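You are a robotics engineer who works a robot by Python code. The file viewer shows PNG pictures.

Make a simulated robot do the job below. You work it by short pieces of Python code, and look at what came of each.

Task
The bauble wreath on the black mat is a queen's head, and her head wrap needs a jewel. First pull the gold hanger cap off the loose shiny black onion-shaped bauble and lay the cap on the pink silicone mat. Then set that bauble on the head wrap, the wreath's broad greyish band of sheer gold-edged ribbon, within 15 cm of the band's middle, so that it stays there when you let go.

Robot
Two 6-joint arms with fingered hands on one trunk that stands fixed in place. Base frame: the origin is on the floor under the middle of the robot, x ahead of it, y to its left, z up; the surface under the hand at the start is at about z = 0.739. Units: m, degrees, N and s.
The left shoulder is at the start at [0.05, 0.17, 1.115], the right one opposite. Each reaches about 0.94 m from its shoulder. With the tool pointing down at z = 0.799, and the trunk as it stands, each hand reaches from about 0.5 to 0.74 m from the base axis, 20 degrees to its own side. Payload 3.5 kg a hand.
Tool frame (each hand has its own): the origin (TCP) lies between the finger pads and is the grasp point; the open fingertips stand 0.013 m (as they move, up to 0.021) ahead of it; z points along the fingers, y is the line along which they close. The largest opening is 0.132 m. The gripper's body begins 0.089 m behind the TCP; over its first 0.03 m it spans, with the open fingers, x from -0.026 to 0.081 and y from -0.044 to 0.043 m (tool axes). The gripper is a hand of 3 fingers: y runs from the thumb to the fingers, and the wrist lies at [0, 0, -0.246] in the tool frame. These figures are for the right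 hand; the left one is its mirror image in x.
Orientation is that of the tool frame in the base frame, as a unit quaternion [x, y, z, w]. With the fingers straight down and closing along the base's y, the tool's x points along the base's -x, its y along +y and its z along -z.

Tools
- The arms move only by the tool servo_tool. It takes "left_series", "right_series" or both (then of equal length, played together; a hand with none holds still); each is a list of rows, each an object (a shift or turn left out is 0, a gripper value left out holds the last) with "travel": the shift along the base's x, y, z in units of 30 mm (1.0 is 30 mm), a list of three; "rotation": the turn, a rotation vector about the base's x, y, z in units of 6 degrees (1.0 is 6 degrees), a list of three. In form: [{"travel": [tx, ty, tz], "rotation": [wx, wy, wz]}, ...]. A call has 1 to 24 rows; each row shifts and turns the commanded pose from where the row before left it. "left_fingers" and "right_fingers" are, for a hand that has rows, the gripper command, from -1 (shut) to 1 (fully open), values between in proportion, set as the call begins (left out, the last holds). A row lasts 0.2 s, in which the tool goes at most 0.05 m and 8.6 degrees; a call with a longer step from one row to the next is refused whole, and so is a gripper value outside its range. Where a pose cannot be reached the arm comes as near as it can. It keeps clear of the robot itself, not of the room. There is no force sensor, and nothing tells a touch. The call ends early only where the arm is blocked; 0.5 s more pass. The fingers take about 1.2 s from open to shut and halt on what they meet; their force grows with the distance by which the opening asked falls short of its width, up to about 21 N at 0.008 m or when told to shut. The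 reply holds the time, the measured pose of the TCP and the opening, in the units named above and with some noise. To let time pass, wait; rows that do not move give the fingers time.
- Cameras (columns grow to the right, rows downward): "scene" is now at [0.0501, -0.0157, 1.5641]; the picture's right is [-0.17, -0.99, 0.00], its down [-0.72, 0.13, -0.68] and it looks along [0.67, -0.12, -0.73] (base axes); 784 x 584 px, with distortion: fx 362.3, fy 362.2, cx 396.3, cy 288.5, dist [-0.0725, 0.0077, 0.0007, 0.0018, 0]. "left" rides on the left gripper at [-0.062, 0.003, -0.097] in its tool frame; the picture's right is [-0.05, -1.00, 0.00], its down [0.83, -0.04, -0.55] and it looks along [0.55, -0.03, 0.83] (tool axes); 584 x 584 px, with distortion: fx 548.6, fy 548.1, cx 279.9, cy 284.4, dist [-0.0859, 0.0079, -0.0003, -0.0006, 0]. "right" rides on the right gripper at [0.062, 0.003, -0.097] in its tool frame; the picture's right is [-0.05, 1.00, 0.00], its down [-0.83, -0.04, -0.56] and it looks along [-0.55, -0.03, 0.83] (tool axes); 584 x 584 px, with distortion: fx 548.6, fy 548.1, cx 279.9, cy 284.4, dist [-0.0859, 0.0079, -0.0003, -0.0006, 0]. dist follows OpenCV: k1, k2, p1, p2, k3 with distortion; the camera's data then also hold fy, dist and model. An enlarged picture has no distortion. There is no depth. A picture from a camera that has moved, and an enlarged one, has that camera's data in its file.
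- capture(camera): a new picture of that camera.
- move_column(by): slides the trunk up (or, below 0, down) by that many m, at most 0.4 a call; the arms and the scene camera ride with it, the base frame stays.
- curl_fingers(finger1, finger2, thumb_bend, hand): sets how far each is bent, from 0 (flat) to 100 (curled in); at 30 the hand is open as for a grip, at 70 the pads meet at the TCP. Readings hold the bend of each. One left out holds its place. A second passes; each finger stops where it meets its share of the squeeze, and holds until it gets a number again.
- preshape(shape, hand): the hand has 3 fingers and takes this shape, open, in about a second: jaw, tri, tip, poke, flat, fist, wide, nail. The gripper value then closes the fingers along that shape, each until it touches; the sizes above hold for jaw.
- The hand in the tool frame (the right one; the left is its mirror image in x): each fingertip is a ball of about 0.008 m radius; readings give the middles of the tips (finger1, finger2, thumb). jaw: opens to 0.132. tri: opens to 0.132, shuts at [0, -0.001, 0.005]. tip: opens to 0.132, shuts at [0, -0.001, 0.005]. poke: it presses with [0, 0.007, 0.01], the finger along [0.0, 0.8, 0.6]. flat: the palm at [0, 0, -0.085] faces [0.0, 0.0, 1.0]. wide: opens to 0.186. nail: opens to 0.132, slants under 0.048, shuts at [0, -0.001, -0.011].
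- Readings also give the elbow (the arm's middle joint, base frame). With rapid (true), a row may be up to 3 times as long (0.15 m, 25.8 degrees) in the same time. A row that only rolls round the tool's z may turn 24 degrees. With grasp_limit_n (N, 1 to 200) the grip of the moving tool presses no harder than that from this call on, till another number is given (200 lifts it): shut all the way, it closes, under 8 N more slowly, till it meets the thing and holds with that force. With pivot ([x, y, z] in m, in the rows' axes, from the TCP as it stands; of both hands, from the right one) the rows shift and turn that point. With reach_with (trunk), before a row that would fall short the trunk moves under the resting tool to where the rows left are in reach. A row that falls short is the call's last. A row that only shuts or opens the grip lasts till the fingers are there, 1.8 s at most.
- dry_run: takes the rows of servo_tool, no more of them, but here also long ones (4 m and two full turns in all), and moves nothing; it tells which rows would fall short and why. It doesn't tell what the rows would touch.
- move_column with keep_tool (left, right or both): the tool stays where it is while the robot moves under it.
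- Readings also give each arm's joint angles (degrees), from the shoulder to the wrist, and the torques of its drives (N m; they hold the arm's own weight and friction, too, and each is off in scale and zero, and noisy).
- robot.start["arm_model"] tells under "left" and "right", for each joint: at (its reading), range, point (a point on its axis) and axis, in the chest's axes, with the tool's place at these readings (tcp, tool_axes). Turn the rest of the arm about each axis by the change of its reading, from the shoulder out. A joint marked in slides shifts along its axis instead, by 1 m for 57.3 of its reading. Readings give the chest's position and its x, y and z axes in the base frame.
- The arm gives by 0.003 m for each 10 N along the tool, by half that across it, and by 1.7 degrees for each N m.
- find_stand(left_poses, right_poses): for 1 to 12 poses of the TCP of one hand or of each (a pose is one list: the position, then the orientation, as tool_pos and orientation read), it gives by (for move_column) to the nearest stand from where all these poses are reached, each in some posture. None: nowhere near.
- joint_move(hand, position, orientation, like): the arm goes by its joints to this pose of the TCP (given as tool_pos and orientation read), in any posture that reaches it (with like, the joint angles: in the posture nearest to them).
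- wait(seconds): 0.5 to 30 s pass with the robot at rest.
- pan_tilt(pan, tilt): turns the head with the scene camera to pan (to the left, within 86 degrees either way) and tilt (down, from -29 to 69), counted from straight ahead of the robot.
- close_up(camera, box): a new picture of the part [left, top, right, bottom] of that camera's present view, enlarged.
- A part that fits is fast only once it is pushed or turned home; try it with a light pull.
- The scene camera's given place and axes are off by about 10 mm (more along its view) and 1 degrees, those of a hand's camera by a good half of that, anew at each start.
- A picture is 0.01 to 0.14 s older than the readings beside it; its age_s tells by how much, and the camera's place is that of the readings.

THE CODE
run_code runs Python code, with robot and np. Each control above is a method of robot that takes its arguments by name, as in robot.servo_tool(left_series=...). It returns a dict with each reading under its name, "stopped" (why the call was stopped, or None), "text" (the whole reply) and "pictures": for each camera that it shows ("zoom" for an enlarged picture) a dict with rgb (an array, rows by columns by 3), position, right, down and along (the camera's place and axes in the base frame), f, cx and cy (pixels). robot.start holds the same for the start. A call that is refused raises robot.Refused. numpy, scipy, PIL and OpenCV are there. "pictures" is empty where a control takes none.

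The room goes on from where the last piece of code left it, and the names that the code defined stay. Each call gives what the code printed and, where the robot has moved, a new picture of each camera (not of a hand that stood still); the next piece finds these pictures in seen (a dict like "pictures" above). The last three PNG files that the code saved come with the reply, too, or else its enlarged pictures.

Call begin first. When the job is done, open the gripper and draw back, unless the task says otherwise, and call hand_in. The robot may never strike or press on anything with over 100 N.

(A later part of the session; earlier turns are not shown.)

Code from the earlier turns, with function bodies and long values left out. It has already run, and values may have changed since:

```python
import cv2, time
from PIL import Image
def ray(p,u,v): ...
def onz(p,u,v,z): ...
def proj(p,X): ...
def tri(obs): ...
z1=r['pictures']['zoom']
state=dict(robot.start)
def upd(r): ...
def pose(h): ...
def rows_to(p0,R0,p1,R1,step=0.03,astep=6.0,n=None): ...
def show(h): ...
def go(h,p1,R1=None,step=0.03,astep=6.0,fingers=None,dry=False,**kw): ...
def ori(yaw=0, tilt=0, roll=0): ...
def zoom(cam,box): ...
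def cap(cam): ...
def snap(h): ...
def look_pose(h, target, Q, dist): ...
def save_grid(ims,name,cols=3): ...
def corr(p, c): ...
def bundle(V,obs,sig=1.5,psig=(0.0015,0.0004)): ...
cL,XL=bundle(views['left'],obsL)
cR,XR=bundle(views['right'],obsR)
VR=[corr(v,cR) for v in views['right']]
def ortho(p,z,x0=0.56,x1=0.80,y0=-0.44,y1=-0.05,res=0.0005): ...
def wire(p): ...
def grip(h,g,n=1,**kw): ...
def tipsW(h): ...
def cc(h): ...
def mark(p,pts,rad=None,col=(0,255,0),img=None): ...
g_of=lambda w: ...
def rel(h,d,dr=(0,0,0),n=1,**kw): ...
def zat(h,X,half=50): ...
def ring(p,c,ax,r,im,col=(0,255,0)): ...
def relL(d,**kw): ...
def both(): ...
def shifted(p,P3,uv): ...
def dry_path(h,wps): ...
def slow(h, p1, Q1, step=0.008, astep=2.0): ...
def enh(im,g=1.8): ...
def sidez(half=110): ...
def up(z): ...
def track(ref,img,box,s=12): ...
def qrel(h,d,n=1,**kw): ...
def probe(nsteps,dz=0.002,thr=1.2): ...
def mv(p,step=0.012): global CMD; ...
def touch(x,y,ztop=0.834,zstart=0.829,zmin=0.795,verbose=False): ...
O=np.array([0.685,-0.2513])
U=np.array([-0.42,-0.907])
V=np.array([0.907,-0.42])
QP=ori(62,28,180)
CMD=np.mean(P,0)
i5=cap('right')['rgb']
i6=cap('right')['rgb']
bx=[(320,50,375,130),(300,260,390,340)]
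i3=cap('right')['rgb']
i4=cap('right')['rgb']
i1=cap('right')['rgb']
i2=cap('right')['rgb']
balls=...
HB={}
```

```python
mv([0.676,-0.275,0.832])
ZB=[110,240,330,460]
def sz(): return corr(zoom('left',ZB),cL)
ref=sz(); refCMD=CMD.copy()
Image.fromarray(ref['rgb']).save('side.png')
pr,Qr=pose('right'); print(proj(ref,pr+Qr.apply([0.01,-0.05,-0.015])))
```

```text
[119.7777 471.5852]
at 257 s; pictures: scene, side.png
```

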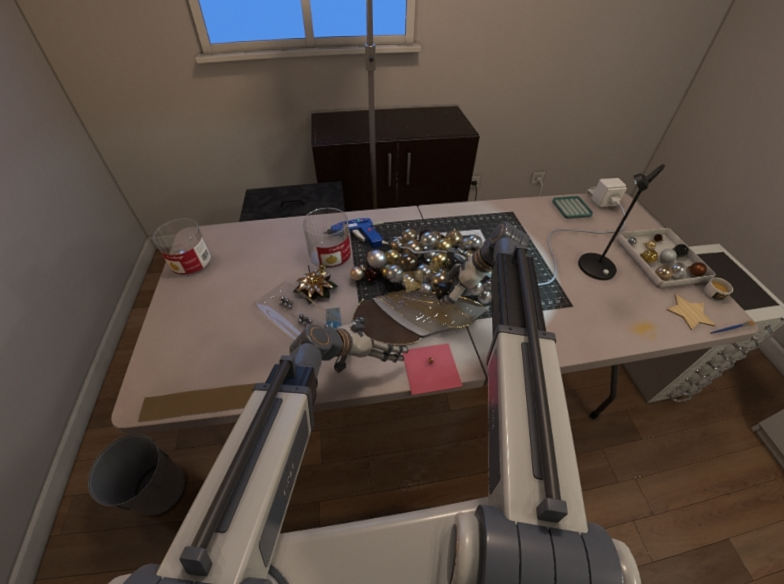

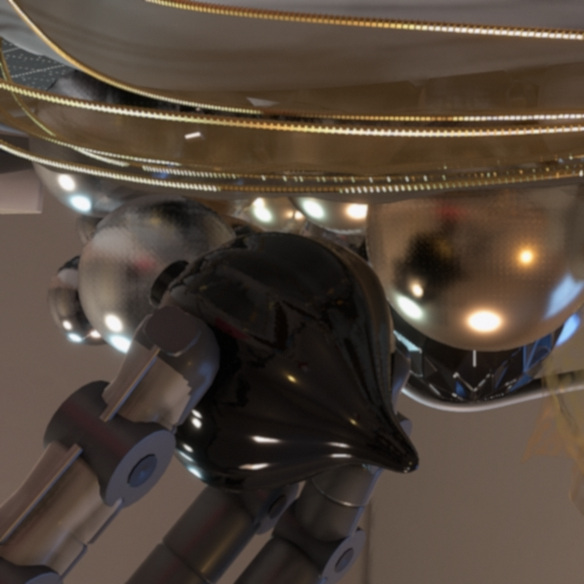

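```python
o,d=ray(ref,142,469); H0=pr+Qr.apply([0.01,-0.05,-0.015]); H0=o+d*((H0-o)@d); HOFF=H0-refCMD
gray=lambda m: cv2.GaussianBlur(cv2.cvtColor(m,cv2.COLOR_RGB2GRAY).astype('f'),(0,0),1)
TM=gray(ref['rgb'])[469-28:469+29,142-28:142+29]
def hubz():
    z=sz(); q=dict(ref); G=gray(z['rgb']); Hc=CMD+HOFF; u,v=proj(ref,Hc)
    best=None
    sc=((H0-ref['position'])@ref['along'])/((Hc-ref['position'])@ref['along'])
    T=cv2.warpAffine(gray(ref['rgb']),np.array([[sc,0,28-142*sc],[0,sc,28-469*sc]]),(57,57))
    x0,y0=int(max(0,u-55)),int(max(0,v-55)); m=cv2.matchTemplate(G[y0:y0+110,x0:x0+110],T,cv2.TM_CCOEFF_NORMED)
    i,j=np.unravel_index(m.argmax(),m.shape); di=0
    if 0<i<m.shape[0]-1: di=(m[i-1,j]-m[i+1,j])/(2*(m[i-1,j]-2*m[i,j]+m[i+1,j]))
    uu,vv=x0+j+28,y0+i+di+28
    k=proj(ref,Hc+[0,0,0.001])[1]-v
    return CMD[2]+(vv-v)/k*0.001, uu-u, m.max()
HM2=[]
def touch2(u,v,ztop=0.831,zmin=0.80):
    x,y=O+u*U+v*V
    mv([CMD[0],CMD[1],ztop+0.002]); mv([x,y,ztop+0.002]); mv([x,y,0.8275],0.003)
    base=[state['right_joint torques'][1]]
    while CMD[2]>zmin:
        mv(CMD-[0,0,0.001]); t=state['right_joint torques'][1]; b=np.median(base[-4:])
        if t<b-0.7 or state['stopped']: break
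        base.append(t)
    z,du,q=hubz(); HM2.append((u,v,z,b-t))
    print('u %.3f v %.3f z %.5f cmd %.4f drop %.2f du %.1f q %.2f open %.4f'%(u,v,z,CMD[2],b-t,du,q,state['right_opening']))
    mv([x,y,CMD[2]+0.004])
for v in [0.008,0.003,-0.002,-0.007,-0.012,-0.017]: touch2(0.025,v)
for v in [-0.012,-0.007,-0.002,0.003,0.008]: touch2(0.045,v)
```

```text
u 0.025 v 0.008 z 0.82724 cmd 0.8265 drop 0.73 du -2.9 q 1.00 open 0.0502
u 0.025 v 0.003 z 0.82412 cmd 0.8225 drop 1.46 du -2.2 q 1.00 open 0.0502
u 0.025 v -0.002 z 0.82358 cmd 0.8215 drop 1.65 du -0.8 q 0.99 open 0.0502
u 0.025 v -0.007 z 0.82344 cmd 0.8225 drop 1.08 du 2.0 q 0.99 open 0.0502
u 0.025 v -0.012 z 0.82259 cmd 0.8215 drop 1.03 du -0.5 q 0.97 open 0.0502
u 0.025 v -0.017 z 0.82147 cmd 0.8195 drop 1.92 du -1.9 q 0.96 open 0.0502
u 0.045 v -0.012 z 0.82069 cmd 0.8195 drop 1.36 du 8.7 q 0.72 open 0.0502
u 0.045 v -0.007 z 0.82368 cmd 0.8225 drop 1.40 du 5.5 q 0.93 open 0.0502
u 0.045 v -0.002 z 0.82388 cmd 0.8225 drop 1.57 du 1.4 q 0.94 open 0.0494
u 0.045 v 0.003 z 0.82464 cmd 0.8235 drop 0.99 du 0.3 q 0.96 open 0.0499
u 0.045 v 0.008 z 0.82399 cmd 0.8215 drop 1.81 du 2.5 q 0.97 open 0.0499
at 314 s; pictures: scene, right, 519_zoom.png, 528_zoom.png, 539_zoom.png
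```

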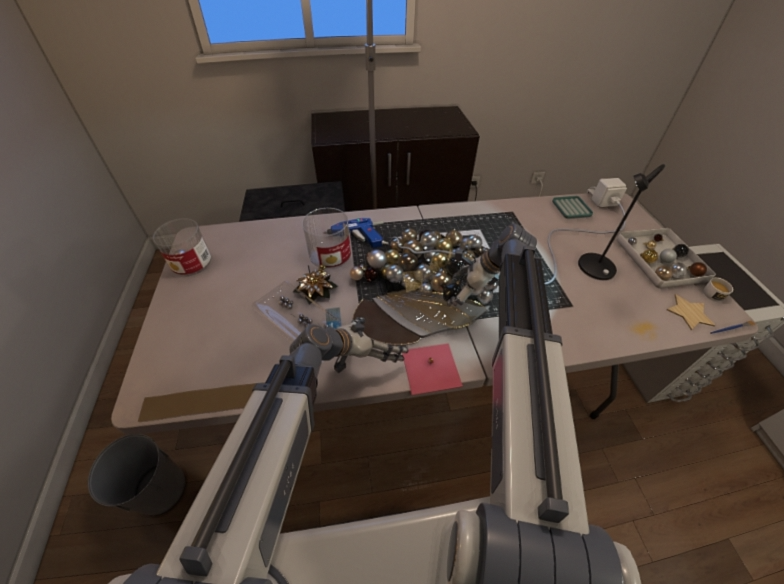

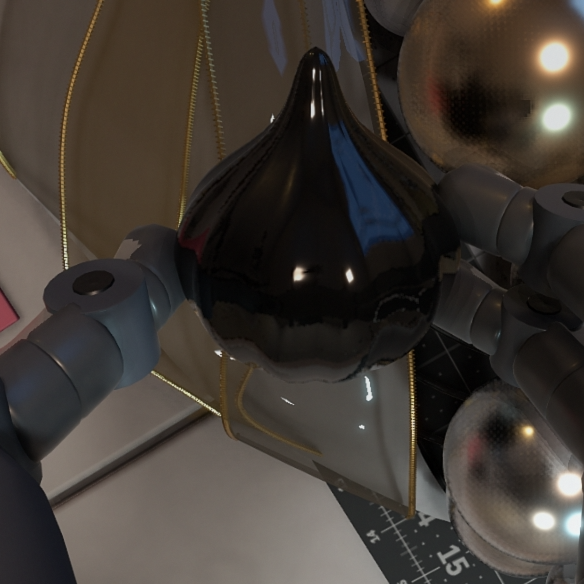

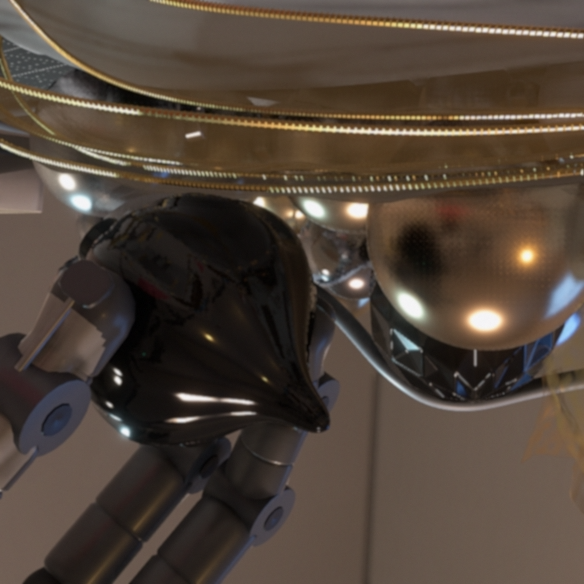

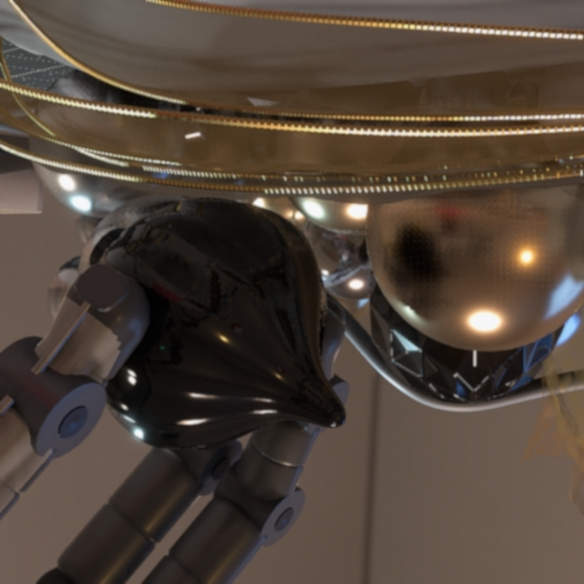

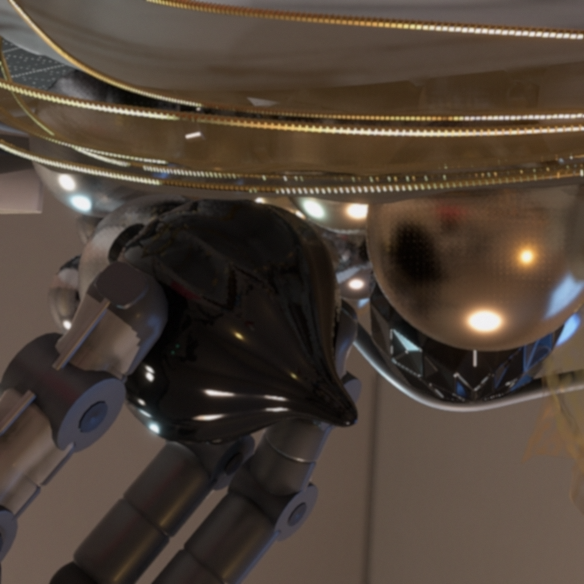

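```python
def tipxy(im,box=(250,20,420,140)):
    g=cv2.GaussianBlur(im.astype('f').mean(2),(0,0),1.0)
    return g
def down_to_touch(zstart=0.8275):
    mv([CMD[0],CMD[1],zstart+0.004]); mv([CMD[0],CMD[1],zstart],0.002)
    base=[state['right_joint torques'][1]]
    while CMD[2]>0.80:
        mv(CMD-[0,0,0.0007]); t=state['right_joint torques'][1]; b=np.median(base[-5:])
        if (t<b-0.5 and len(base)>1) or state['stopped']: break
        base.append(t)
    print('touch at',CMD,'drop',round(b-t,2))
def watch(ts,crop=(150,20,500,410)):
    ims=[]
    for dt in ts:
        if dt: upd(robot.wait(seconds=dt))
        im=enh(cap('right')['rgb'])[crop[1]:crop[3],crop[0]:crop[2]].copy()
        cv2.putText(im,'%.1f'%state['time_s'],(5,20),0,0.6,(0,255,0),2)
        for xg in range(0,im.shape[1],50): im[::6,xg]=(0,255,0)
        for yg in range(0,im.shape[0],50): im[yg,::6]=(0,255,0)
        ims.append(im)
    return ims
x,y=O+0.037*U-0.002*V
mv([CMD[0],CMD[1],0.832]); mv([x,y,0.832]); down_to_touch()
grip('right',-1,n=1,grasp_limit_n=2)
ims=watch([0])
grip('right',g_of(0.061))
ims+=watch([0,0,0.5,0.5,1,2,4])
save_grid(ims,'side.png',4)
```

```text
touch at [ 0.6676 -0.284   0.8219] drop 1.59
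right g -1 open 0.0503 bend [54.0, 55.0, 55.0] tips [[0.0116, 0.0351, 0.0052], [-0.011, 0.0331, 0.0045], [0.0011, -0.0341, 0.0038]]
right g -0.0757575757575758 open 0.0601 bend [51.0, 52.0, 52.0] tips [[0.0119, 0.0395, 0.0043], [-0.0132, 0.0374, 0.0047], [-0.0004, -0.0395, 0.0037]]
at 330 s; pictures: scene, right, side.png
```

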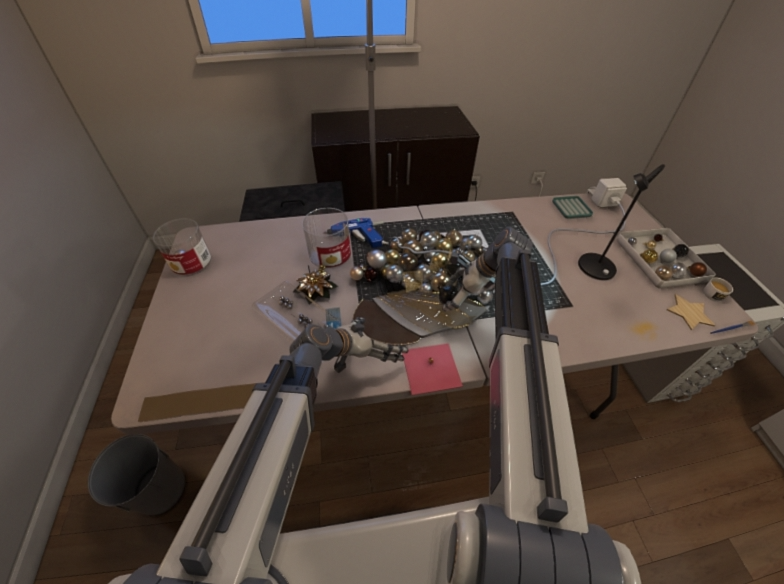

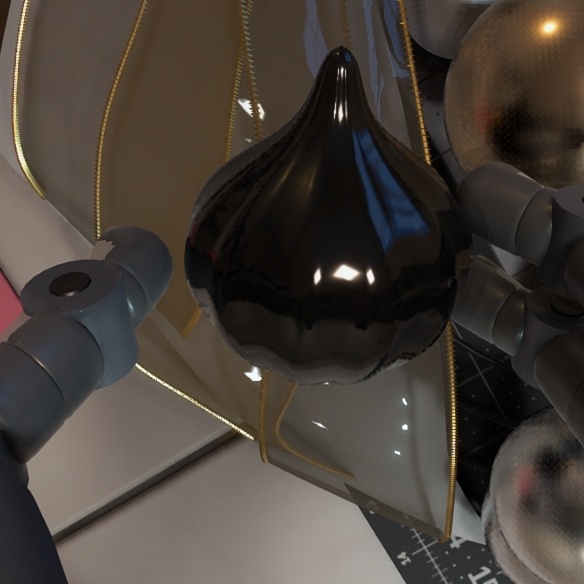

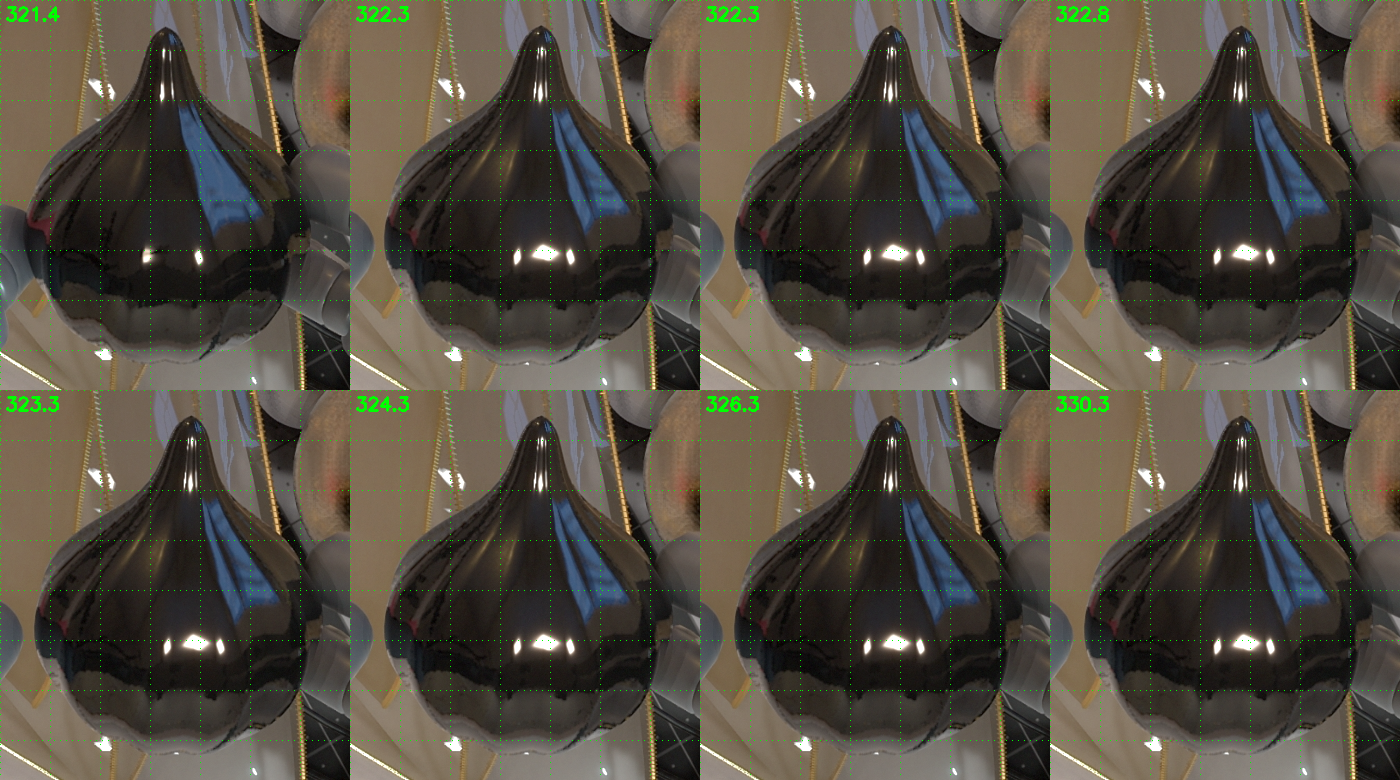

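```python
ims=watch([0])
grip('right',g_of(0.067)); ims+=watch([0,1,2])
grip('right',g_of(0.073)); ims+=watch([0,1,2,2])
print(state['right_joint torques'])
save_grid(ims,'side.png',4)
```

```text
right g 0.015151515151515138 open 0.0667 bend [50.0, 50.0, 50.0] tips [[0.012, 0.0404, 0.0047], [-0.0123, 0.0411, 0.0047], [-0.0002, -0.0424, 0.0043]]
right g 0.10606060606060597 open 0.072 bend [48.0, 48.0, 48.0] tips [[0.0123, 0.0441, 0.0047], [-0.0123, 0.0442, 0.0052], [0.0002, -0.045, 0.0041]]
[0.81, 14.01, -0.53, -3.83, 0.42, 0.02, 0.16]
at 340 s; pictures: scene, right, side.png
```

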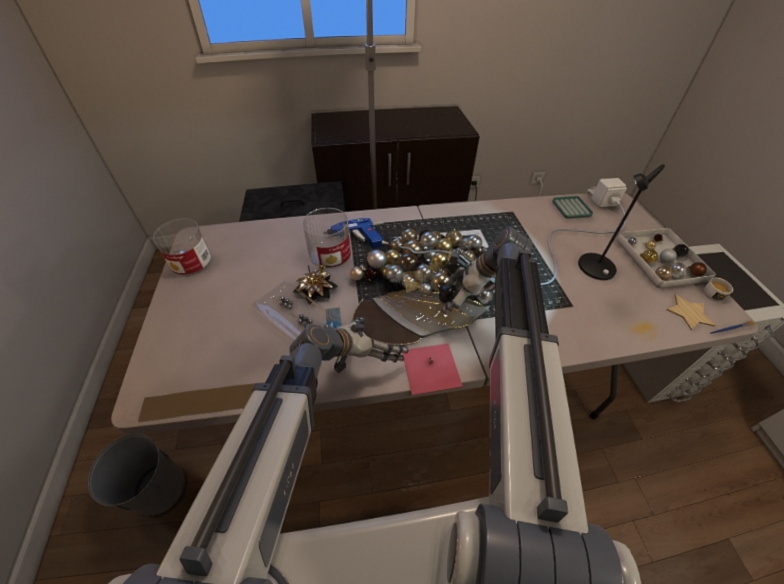

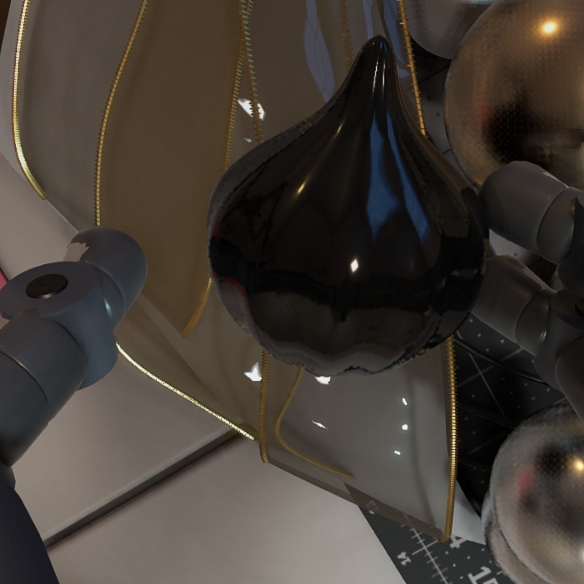

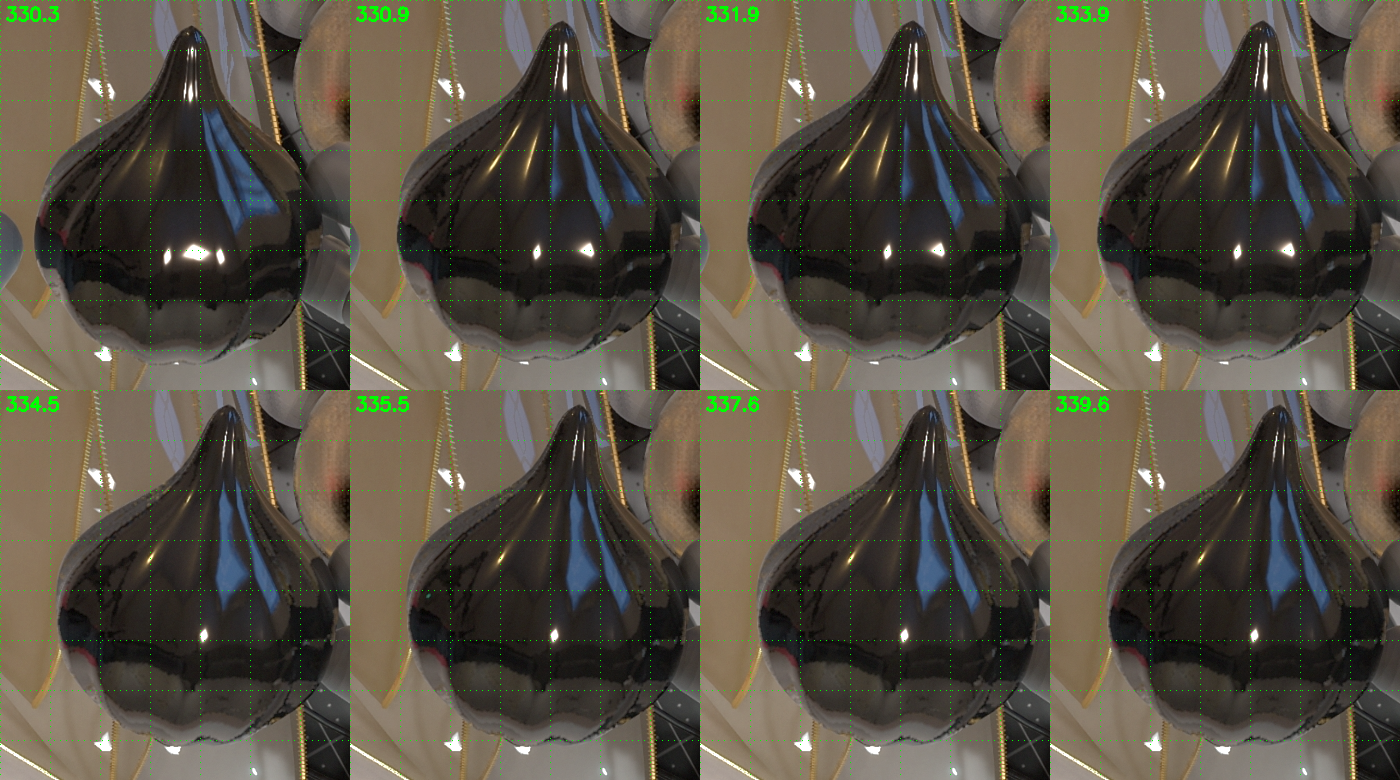

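```python
V3=np.r_[V,0]; U3=np.r_[U,0]
crop=(150,10,560,410)
ims=watch([0],crop)
for k in range(3):
    mv(CMD+0.002*V3); ims+=watch([1],crop); print(state['right_joint torques'])
save_grid(ims,'side.png',4)
z=sz(); Image.fromarray(up(z)).save('side2.png')
```

```text
[0.74, 14.03, -0.53, -3.89, 0.4, 0.0, 0.17]
[0.76, 14.12, -0.52, -3.64, 0.39, 0.0, 0.15]
[0.7, 14.18, -0.61, -3.55, 0.4, 0.03, 0.16]
at 344 s; pictures: scene, right, side.png, side2.png
```

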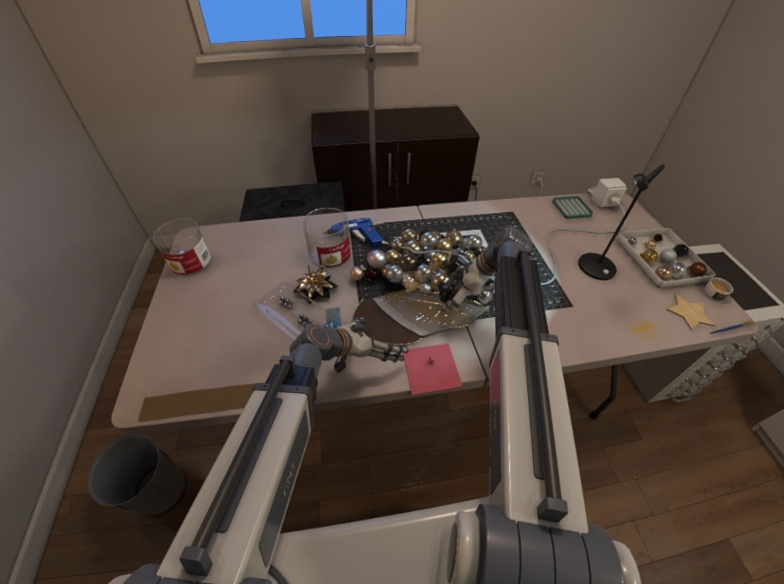

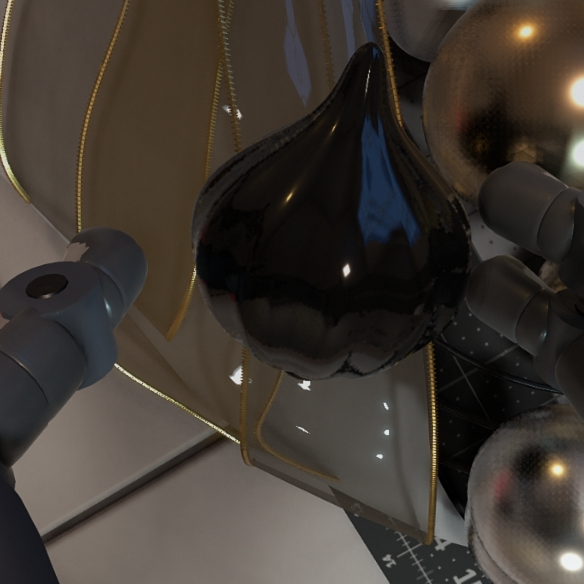

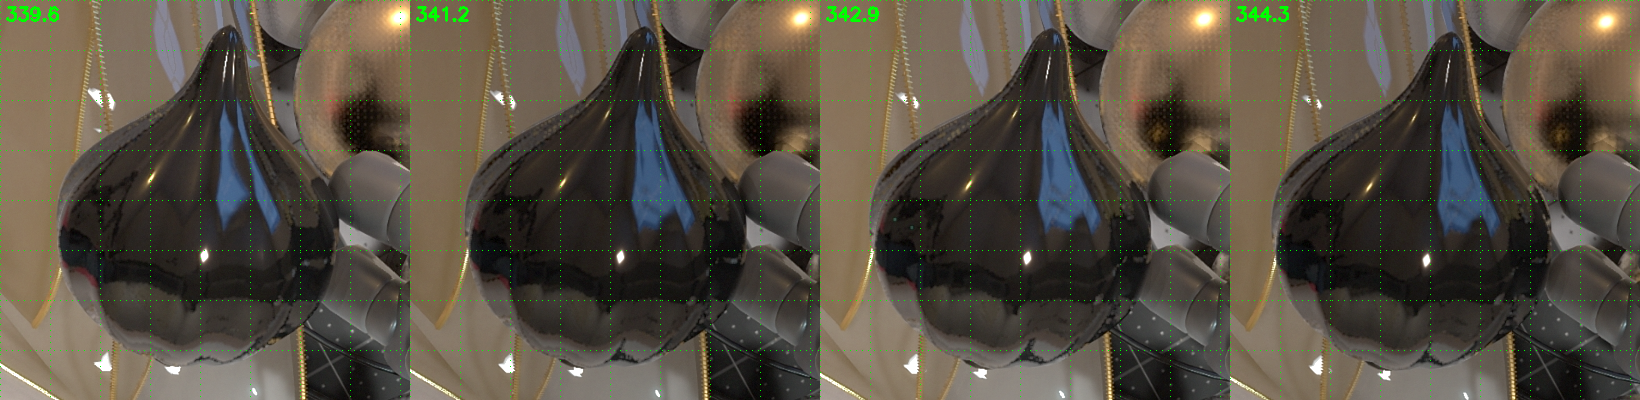

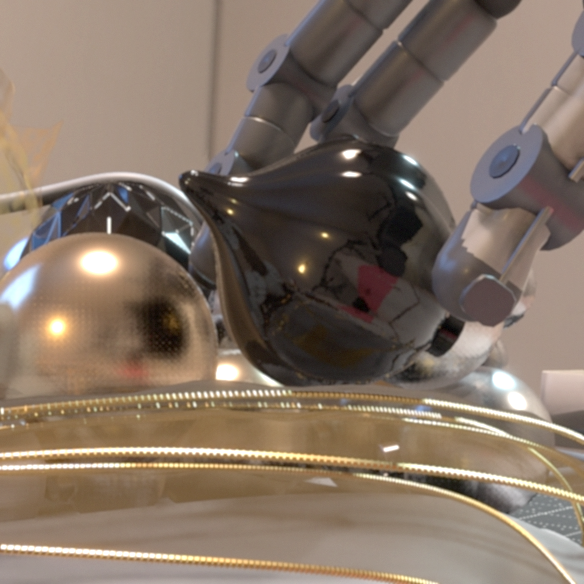

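```python
ia=cap('right')['rgb']; sa=sz()
upd(robot.wait(seconds=20))
ib=cap('right')['rgb']; sb=sz()
print([track(ia,ib,b) for b in [(350,45,395,120),(320,250,380,300)]])
print(track(sa['rgb'],sb['rgb'],(250,280,380,420)))
za=zoom('right',[400,140,560,360])
```

```text
[array([-0.0423, -0.1213]), array([-0.0391, -0.0428])]
[ 0.0235 -0.064 ]
at 364 s; pictures: scene, 599_zoom.png, 602_zoom.png, 603_zoom.png
```

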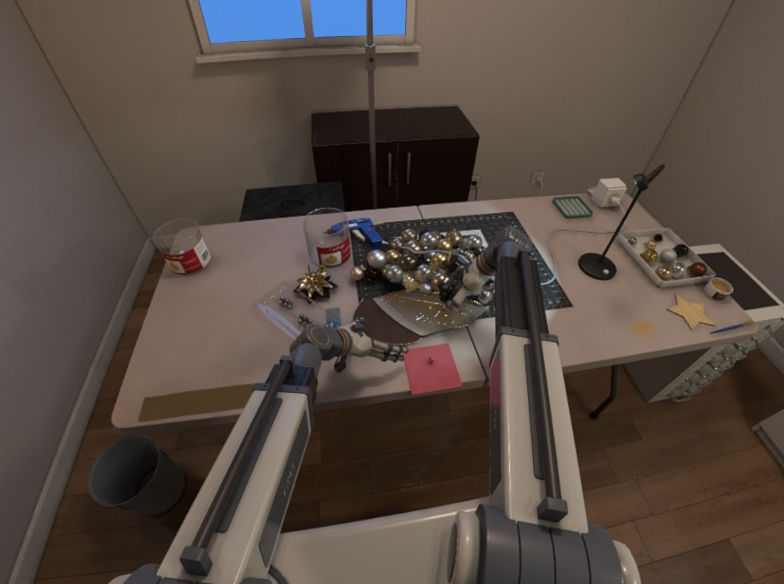

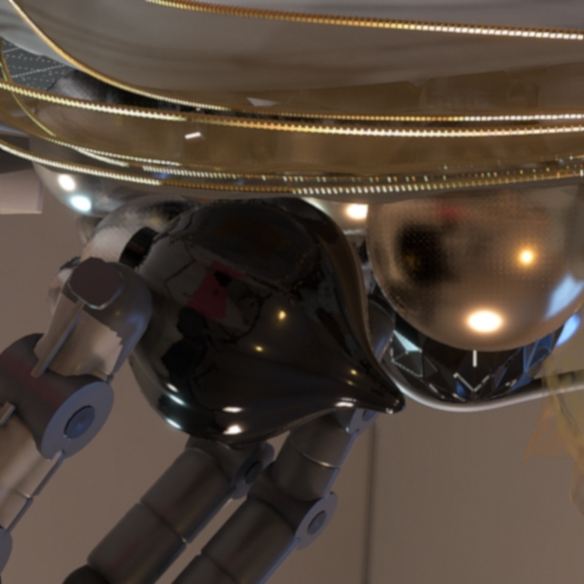

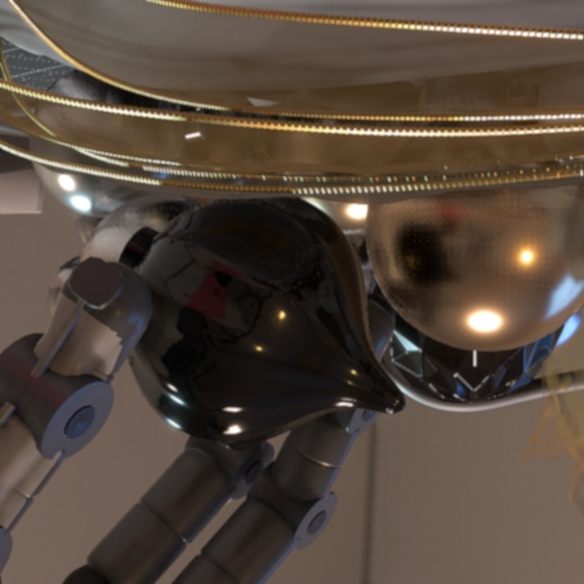

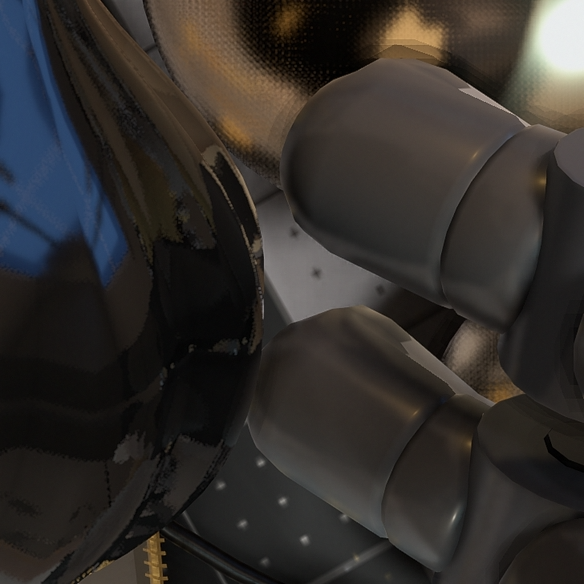

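```python
zP=QP.as_matrix()[:,2]
def chk():
    s=sz(); print(np.round(CMD,4),'tip moved',np.round(track(sb['rgb'],s['rgb'],(290,250,360,340)),2),state['right_joint torques'][:4]); return s
mv(CMD+0.0015*V3-0.002*zP); chk()
mv(CMD+0.0015*V3-0.005*zP,0.003); chk()
grip('right',g_of(0.078)); chk()
mv(CMD-0.010*zP,0.004); s=chk()
Image.fromarray(up(s)).save('side.png')
```

```text
[ 0.674  -0.288   0.8237] tip moved [0.   0.02] [1.04, 14.64, -0.45, -3.47]
[ 0.6743 -0.2907  0.8281] tip moved [-0.03  0.1 ] [0.99, 13.58, -0.52, -3.5]
right g 0.18181818181818166 open 0.0765 bend [47.0, 47.0, 47.0] tips [[0.012, 0.0459, 0.0054], [-0.0125, 0.0467, 0.005], [0.0006, -0.0481, 0.0041]]
[ 0.6743 -0.2907  0.8281] tip moved [ 0.   -0.02] [0.7, 14.03, -0.6, -3.05]
[ 0.6721 -0.2948  0.8369] tip moved [ 0.07 -0.07] [0.54, 14.36, -0.54, -2.53]
at 367 s; pictures: scene, right, side.png
```

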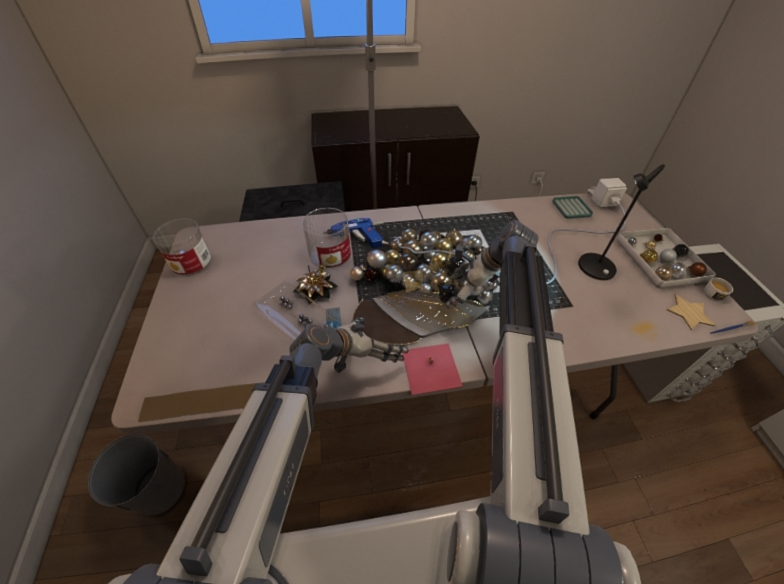

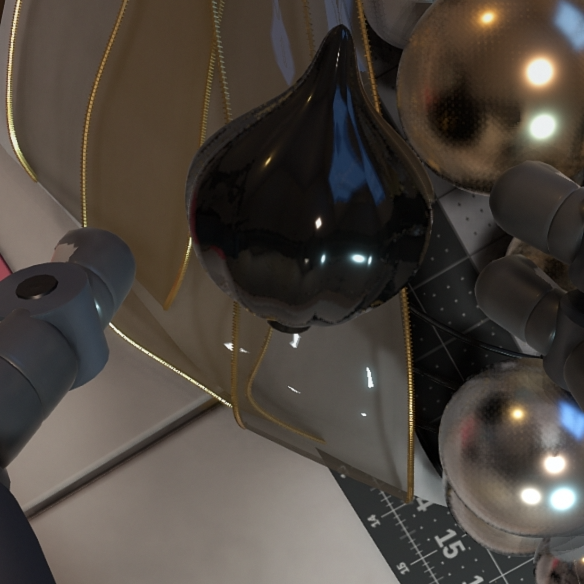

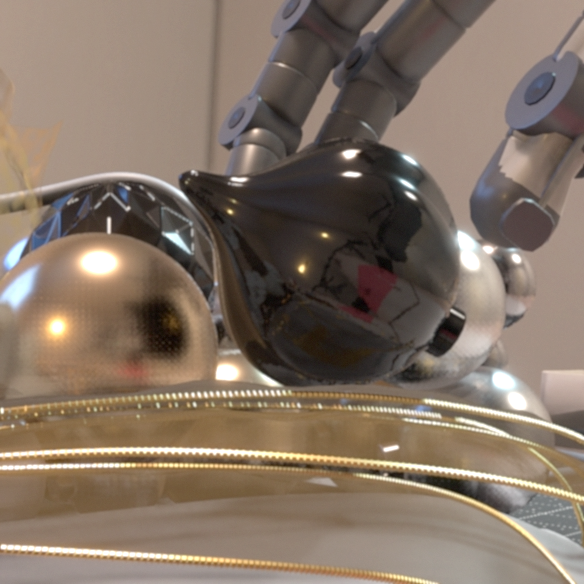

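```python
mv(CMD+[0,0,0.03],0.006); chk()
mv(CMD+[0,0,0.07],0.015); chk()
go('right',[0.64,-0.34,0.98],ori(30,22,180),fingers=1.0,step=0.02,astep=5)
chk(); upd(robot.wait(seconds=30)); s=chk()
Image.fromarray(up(s)).save('side.png')
```

```text
[ 0.6721 -0.2948  0.8669] tip moved [ 0.   -0.21] [1.33, 14.69, -0.66, -1.53]
[ 0.6721 -0.2948  0.9369] tip moved [-0.06  0.06] [0.97, 14.34, -0.6, 1.34]
right pos [ 0.6412 -0.3411  0.9805] z [ 0.3235  0.1952 -0.9259] y [ 0.5048 -0.8632 -0.0057] open 0.1306 q [23.2, 99.6, 0.0, 8.1, 18.0, -86.2, 37.5] t 372.3
[ 0.6721 -0.2948  0.9369] tip moved [ 0.21 -0.47] [0.47, 13.3, -0.66, 3.83]
[ 0.6721 -0.2948  0.9369] tip moved [ 0.21 -0.48] [0.77, 13.14, -0.59, 3.76]
at 402 s; pictures: scene, right, side.png
```

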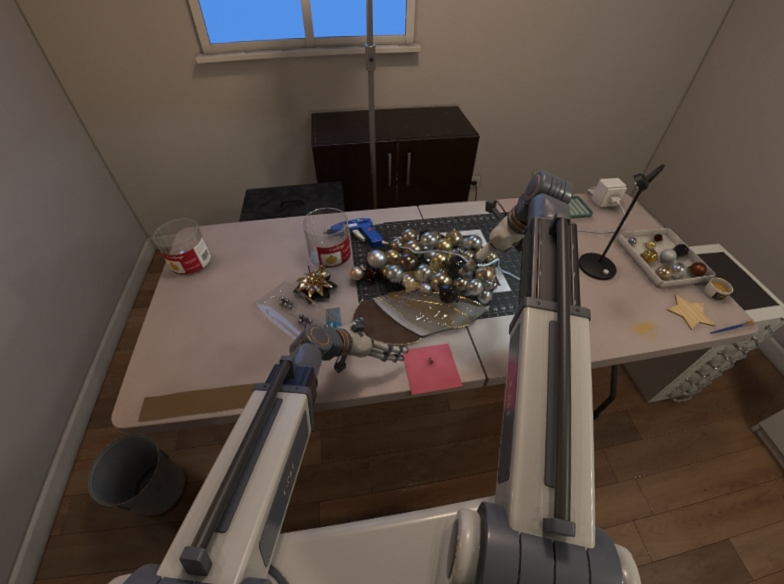

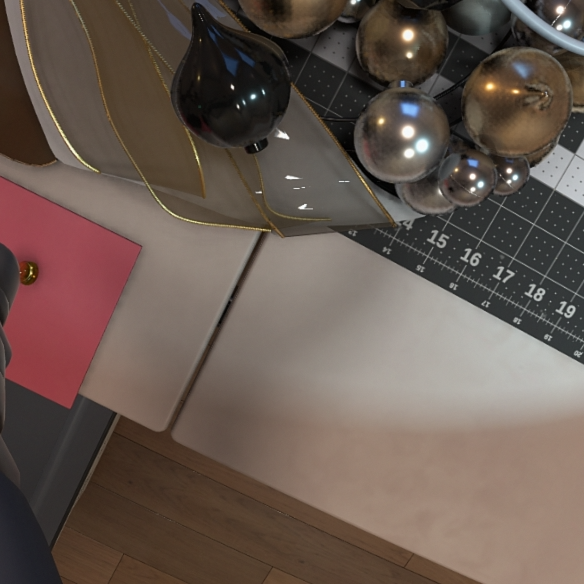

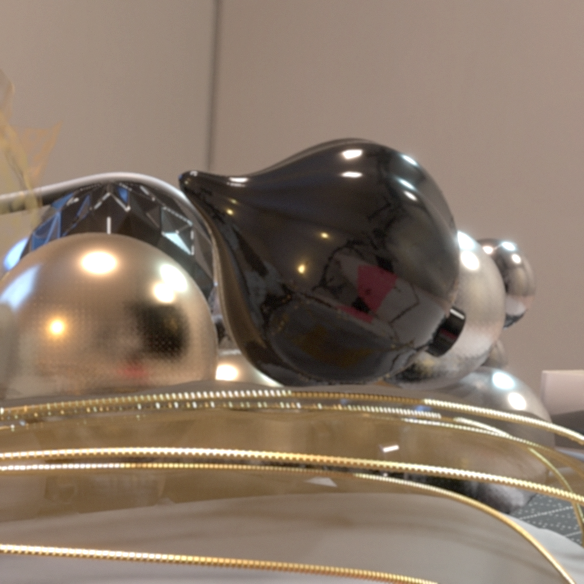

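```python
Rf=cc('right')
Bf,e=tri([(Rf,231,90),(s,583-337,583-262)]); print('bauble',Bf,e)
mid=np.mean([XR['band'],XR['btip'],XR['near'],[0.75,-0.19,0.77]],0); print('band middle',mid,'dist',np.linalg.norm((Bf-mid)[:2]))
rel('left',[0.01,0.01,0.12],n=6)
go('left',[0.63,0.20,0.98],ori(-10,20,170),astep=7)
go('right',[0.60,-0.42,1.0],ori(0,10,180))
upd(robot.wait(seconds=5))
zf=zoom('scene',[300,220,520,385])
Image.fromarray(np.hstack([z1['rgb'],zf['rgb']])).save('cmp.png')
```

```text
bauble [ 0.678  -0.2834  0.8199] [0.0006436006903768877, 0.0006436006903770343]
band middle [ 0.6927 -0.22    0.7555] dist 0.06509271864819655
left pos [ 0.591  -0.0688  0.916 ] z [ 0.4388 -0.6272 -0.6435] y [-0.8052 -0.5924  0.0283] open 0.1317 q [-11.1, 84.8, 0.0, 1.2, 41.9, -52.5, -148.3] t 403.9
left pos [0.6314 0.1999 0.98  ] z [ 0.3367 -0.0591 -0.9397] y [-0.0103 -0.9982  0.0591] open 0.1317 q [5.1, 101.0, 0.0, 5.0, 5.2, -81.7, -94.9] t 406.6
right pos [ 0.6001 -0.4187  0.9992] z [ 0.1753 -0.002  -0.9845] y [-0.0002 -1.      0.002 ] open 0.1306 q [26.2, 102.7, 0.0, 9.0, 4.5, -93.6, 64.4] t 408.1
at 413 s; pictures: scene, right, left, cmp.png
```

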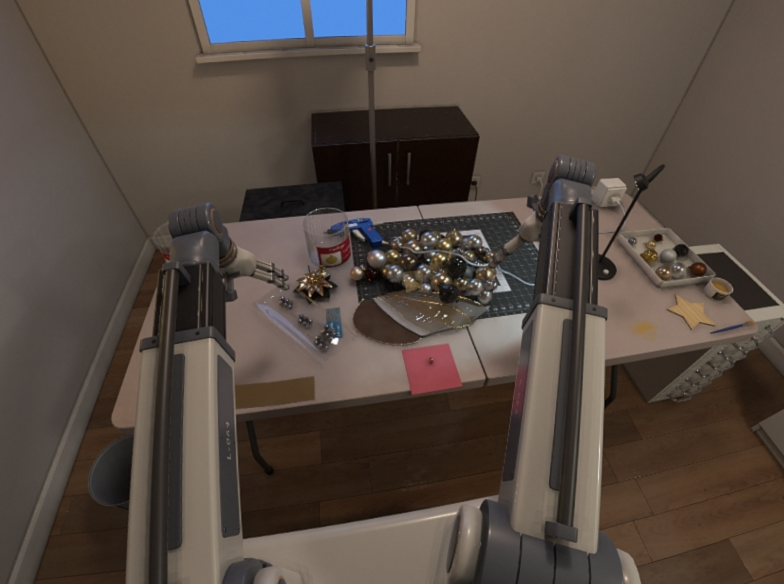

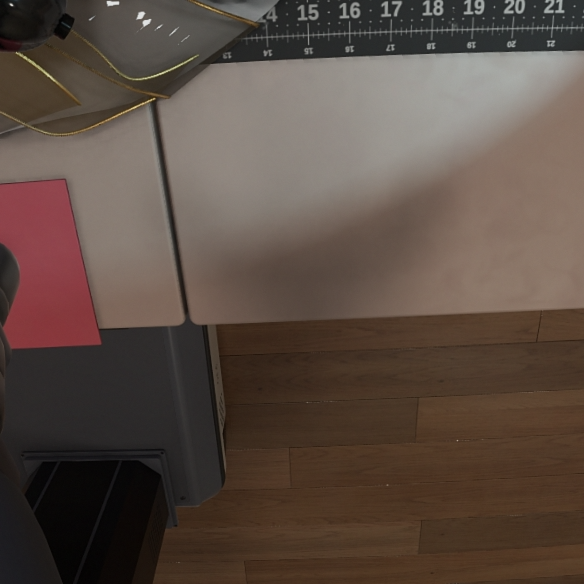

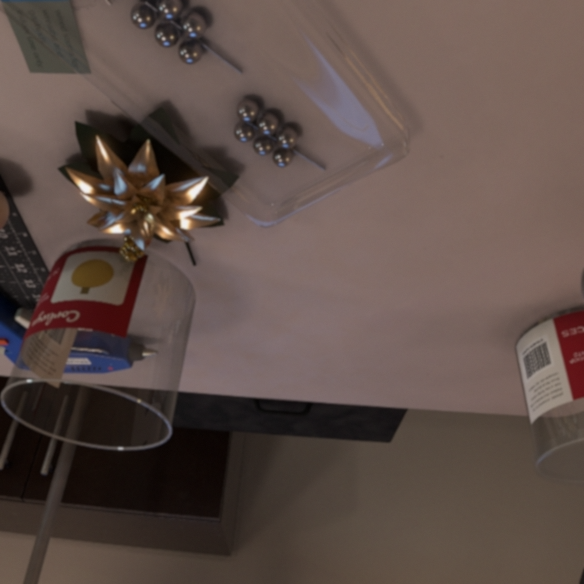

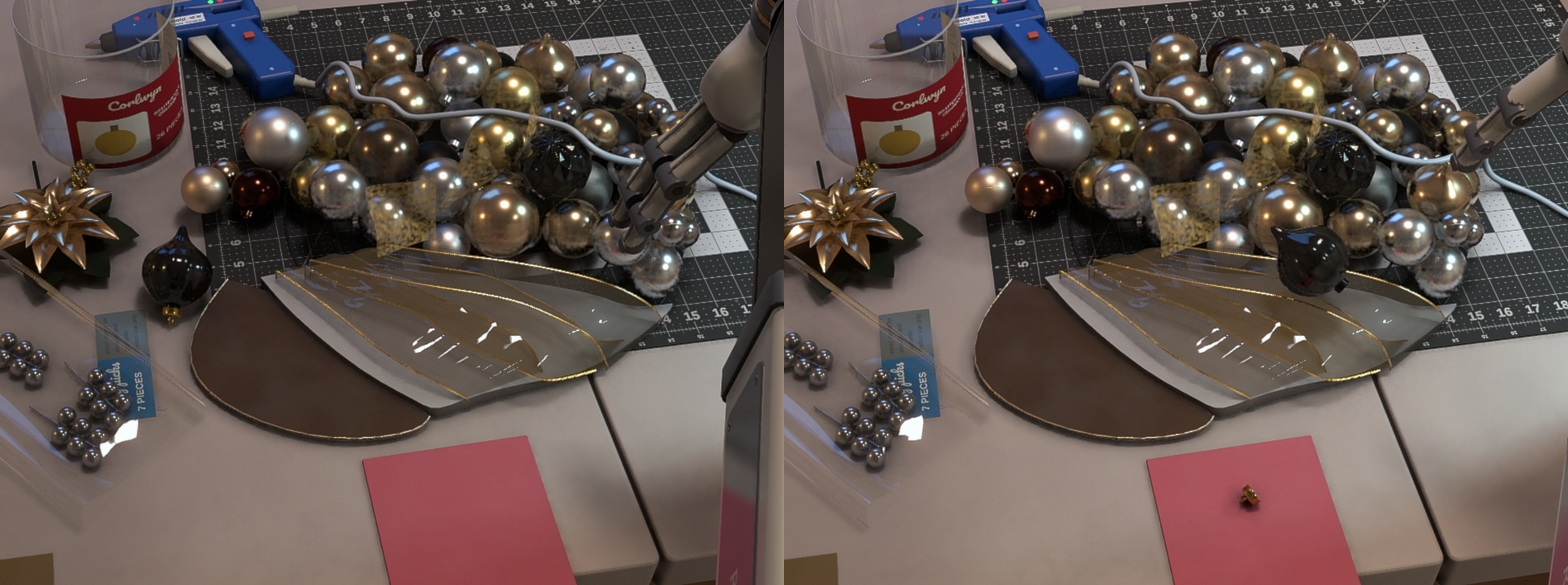

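Request:
hand_in()

```text
Handed in.
```

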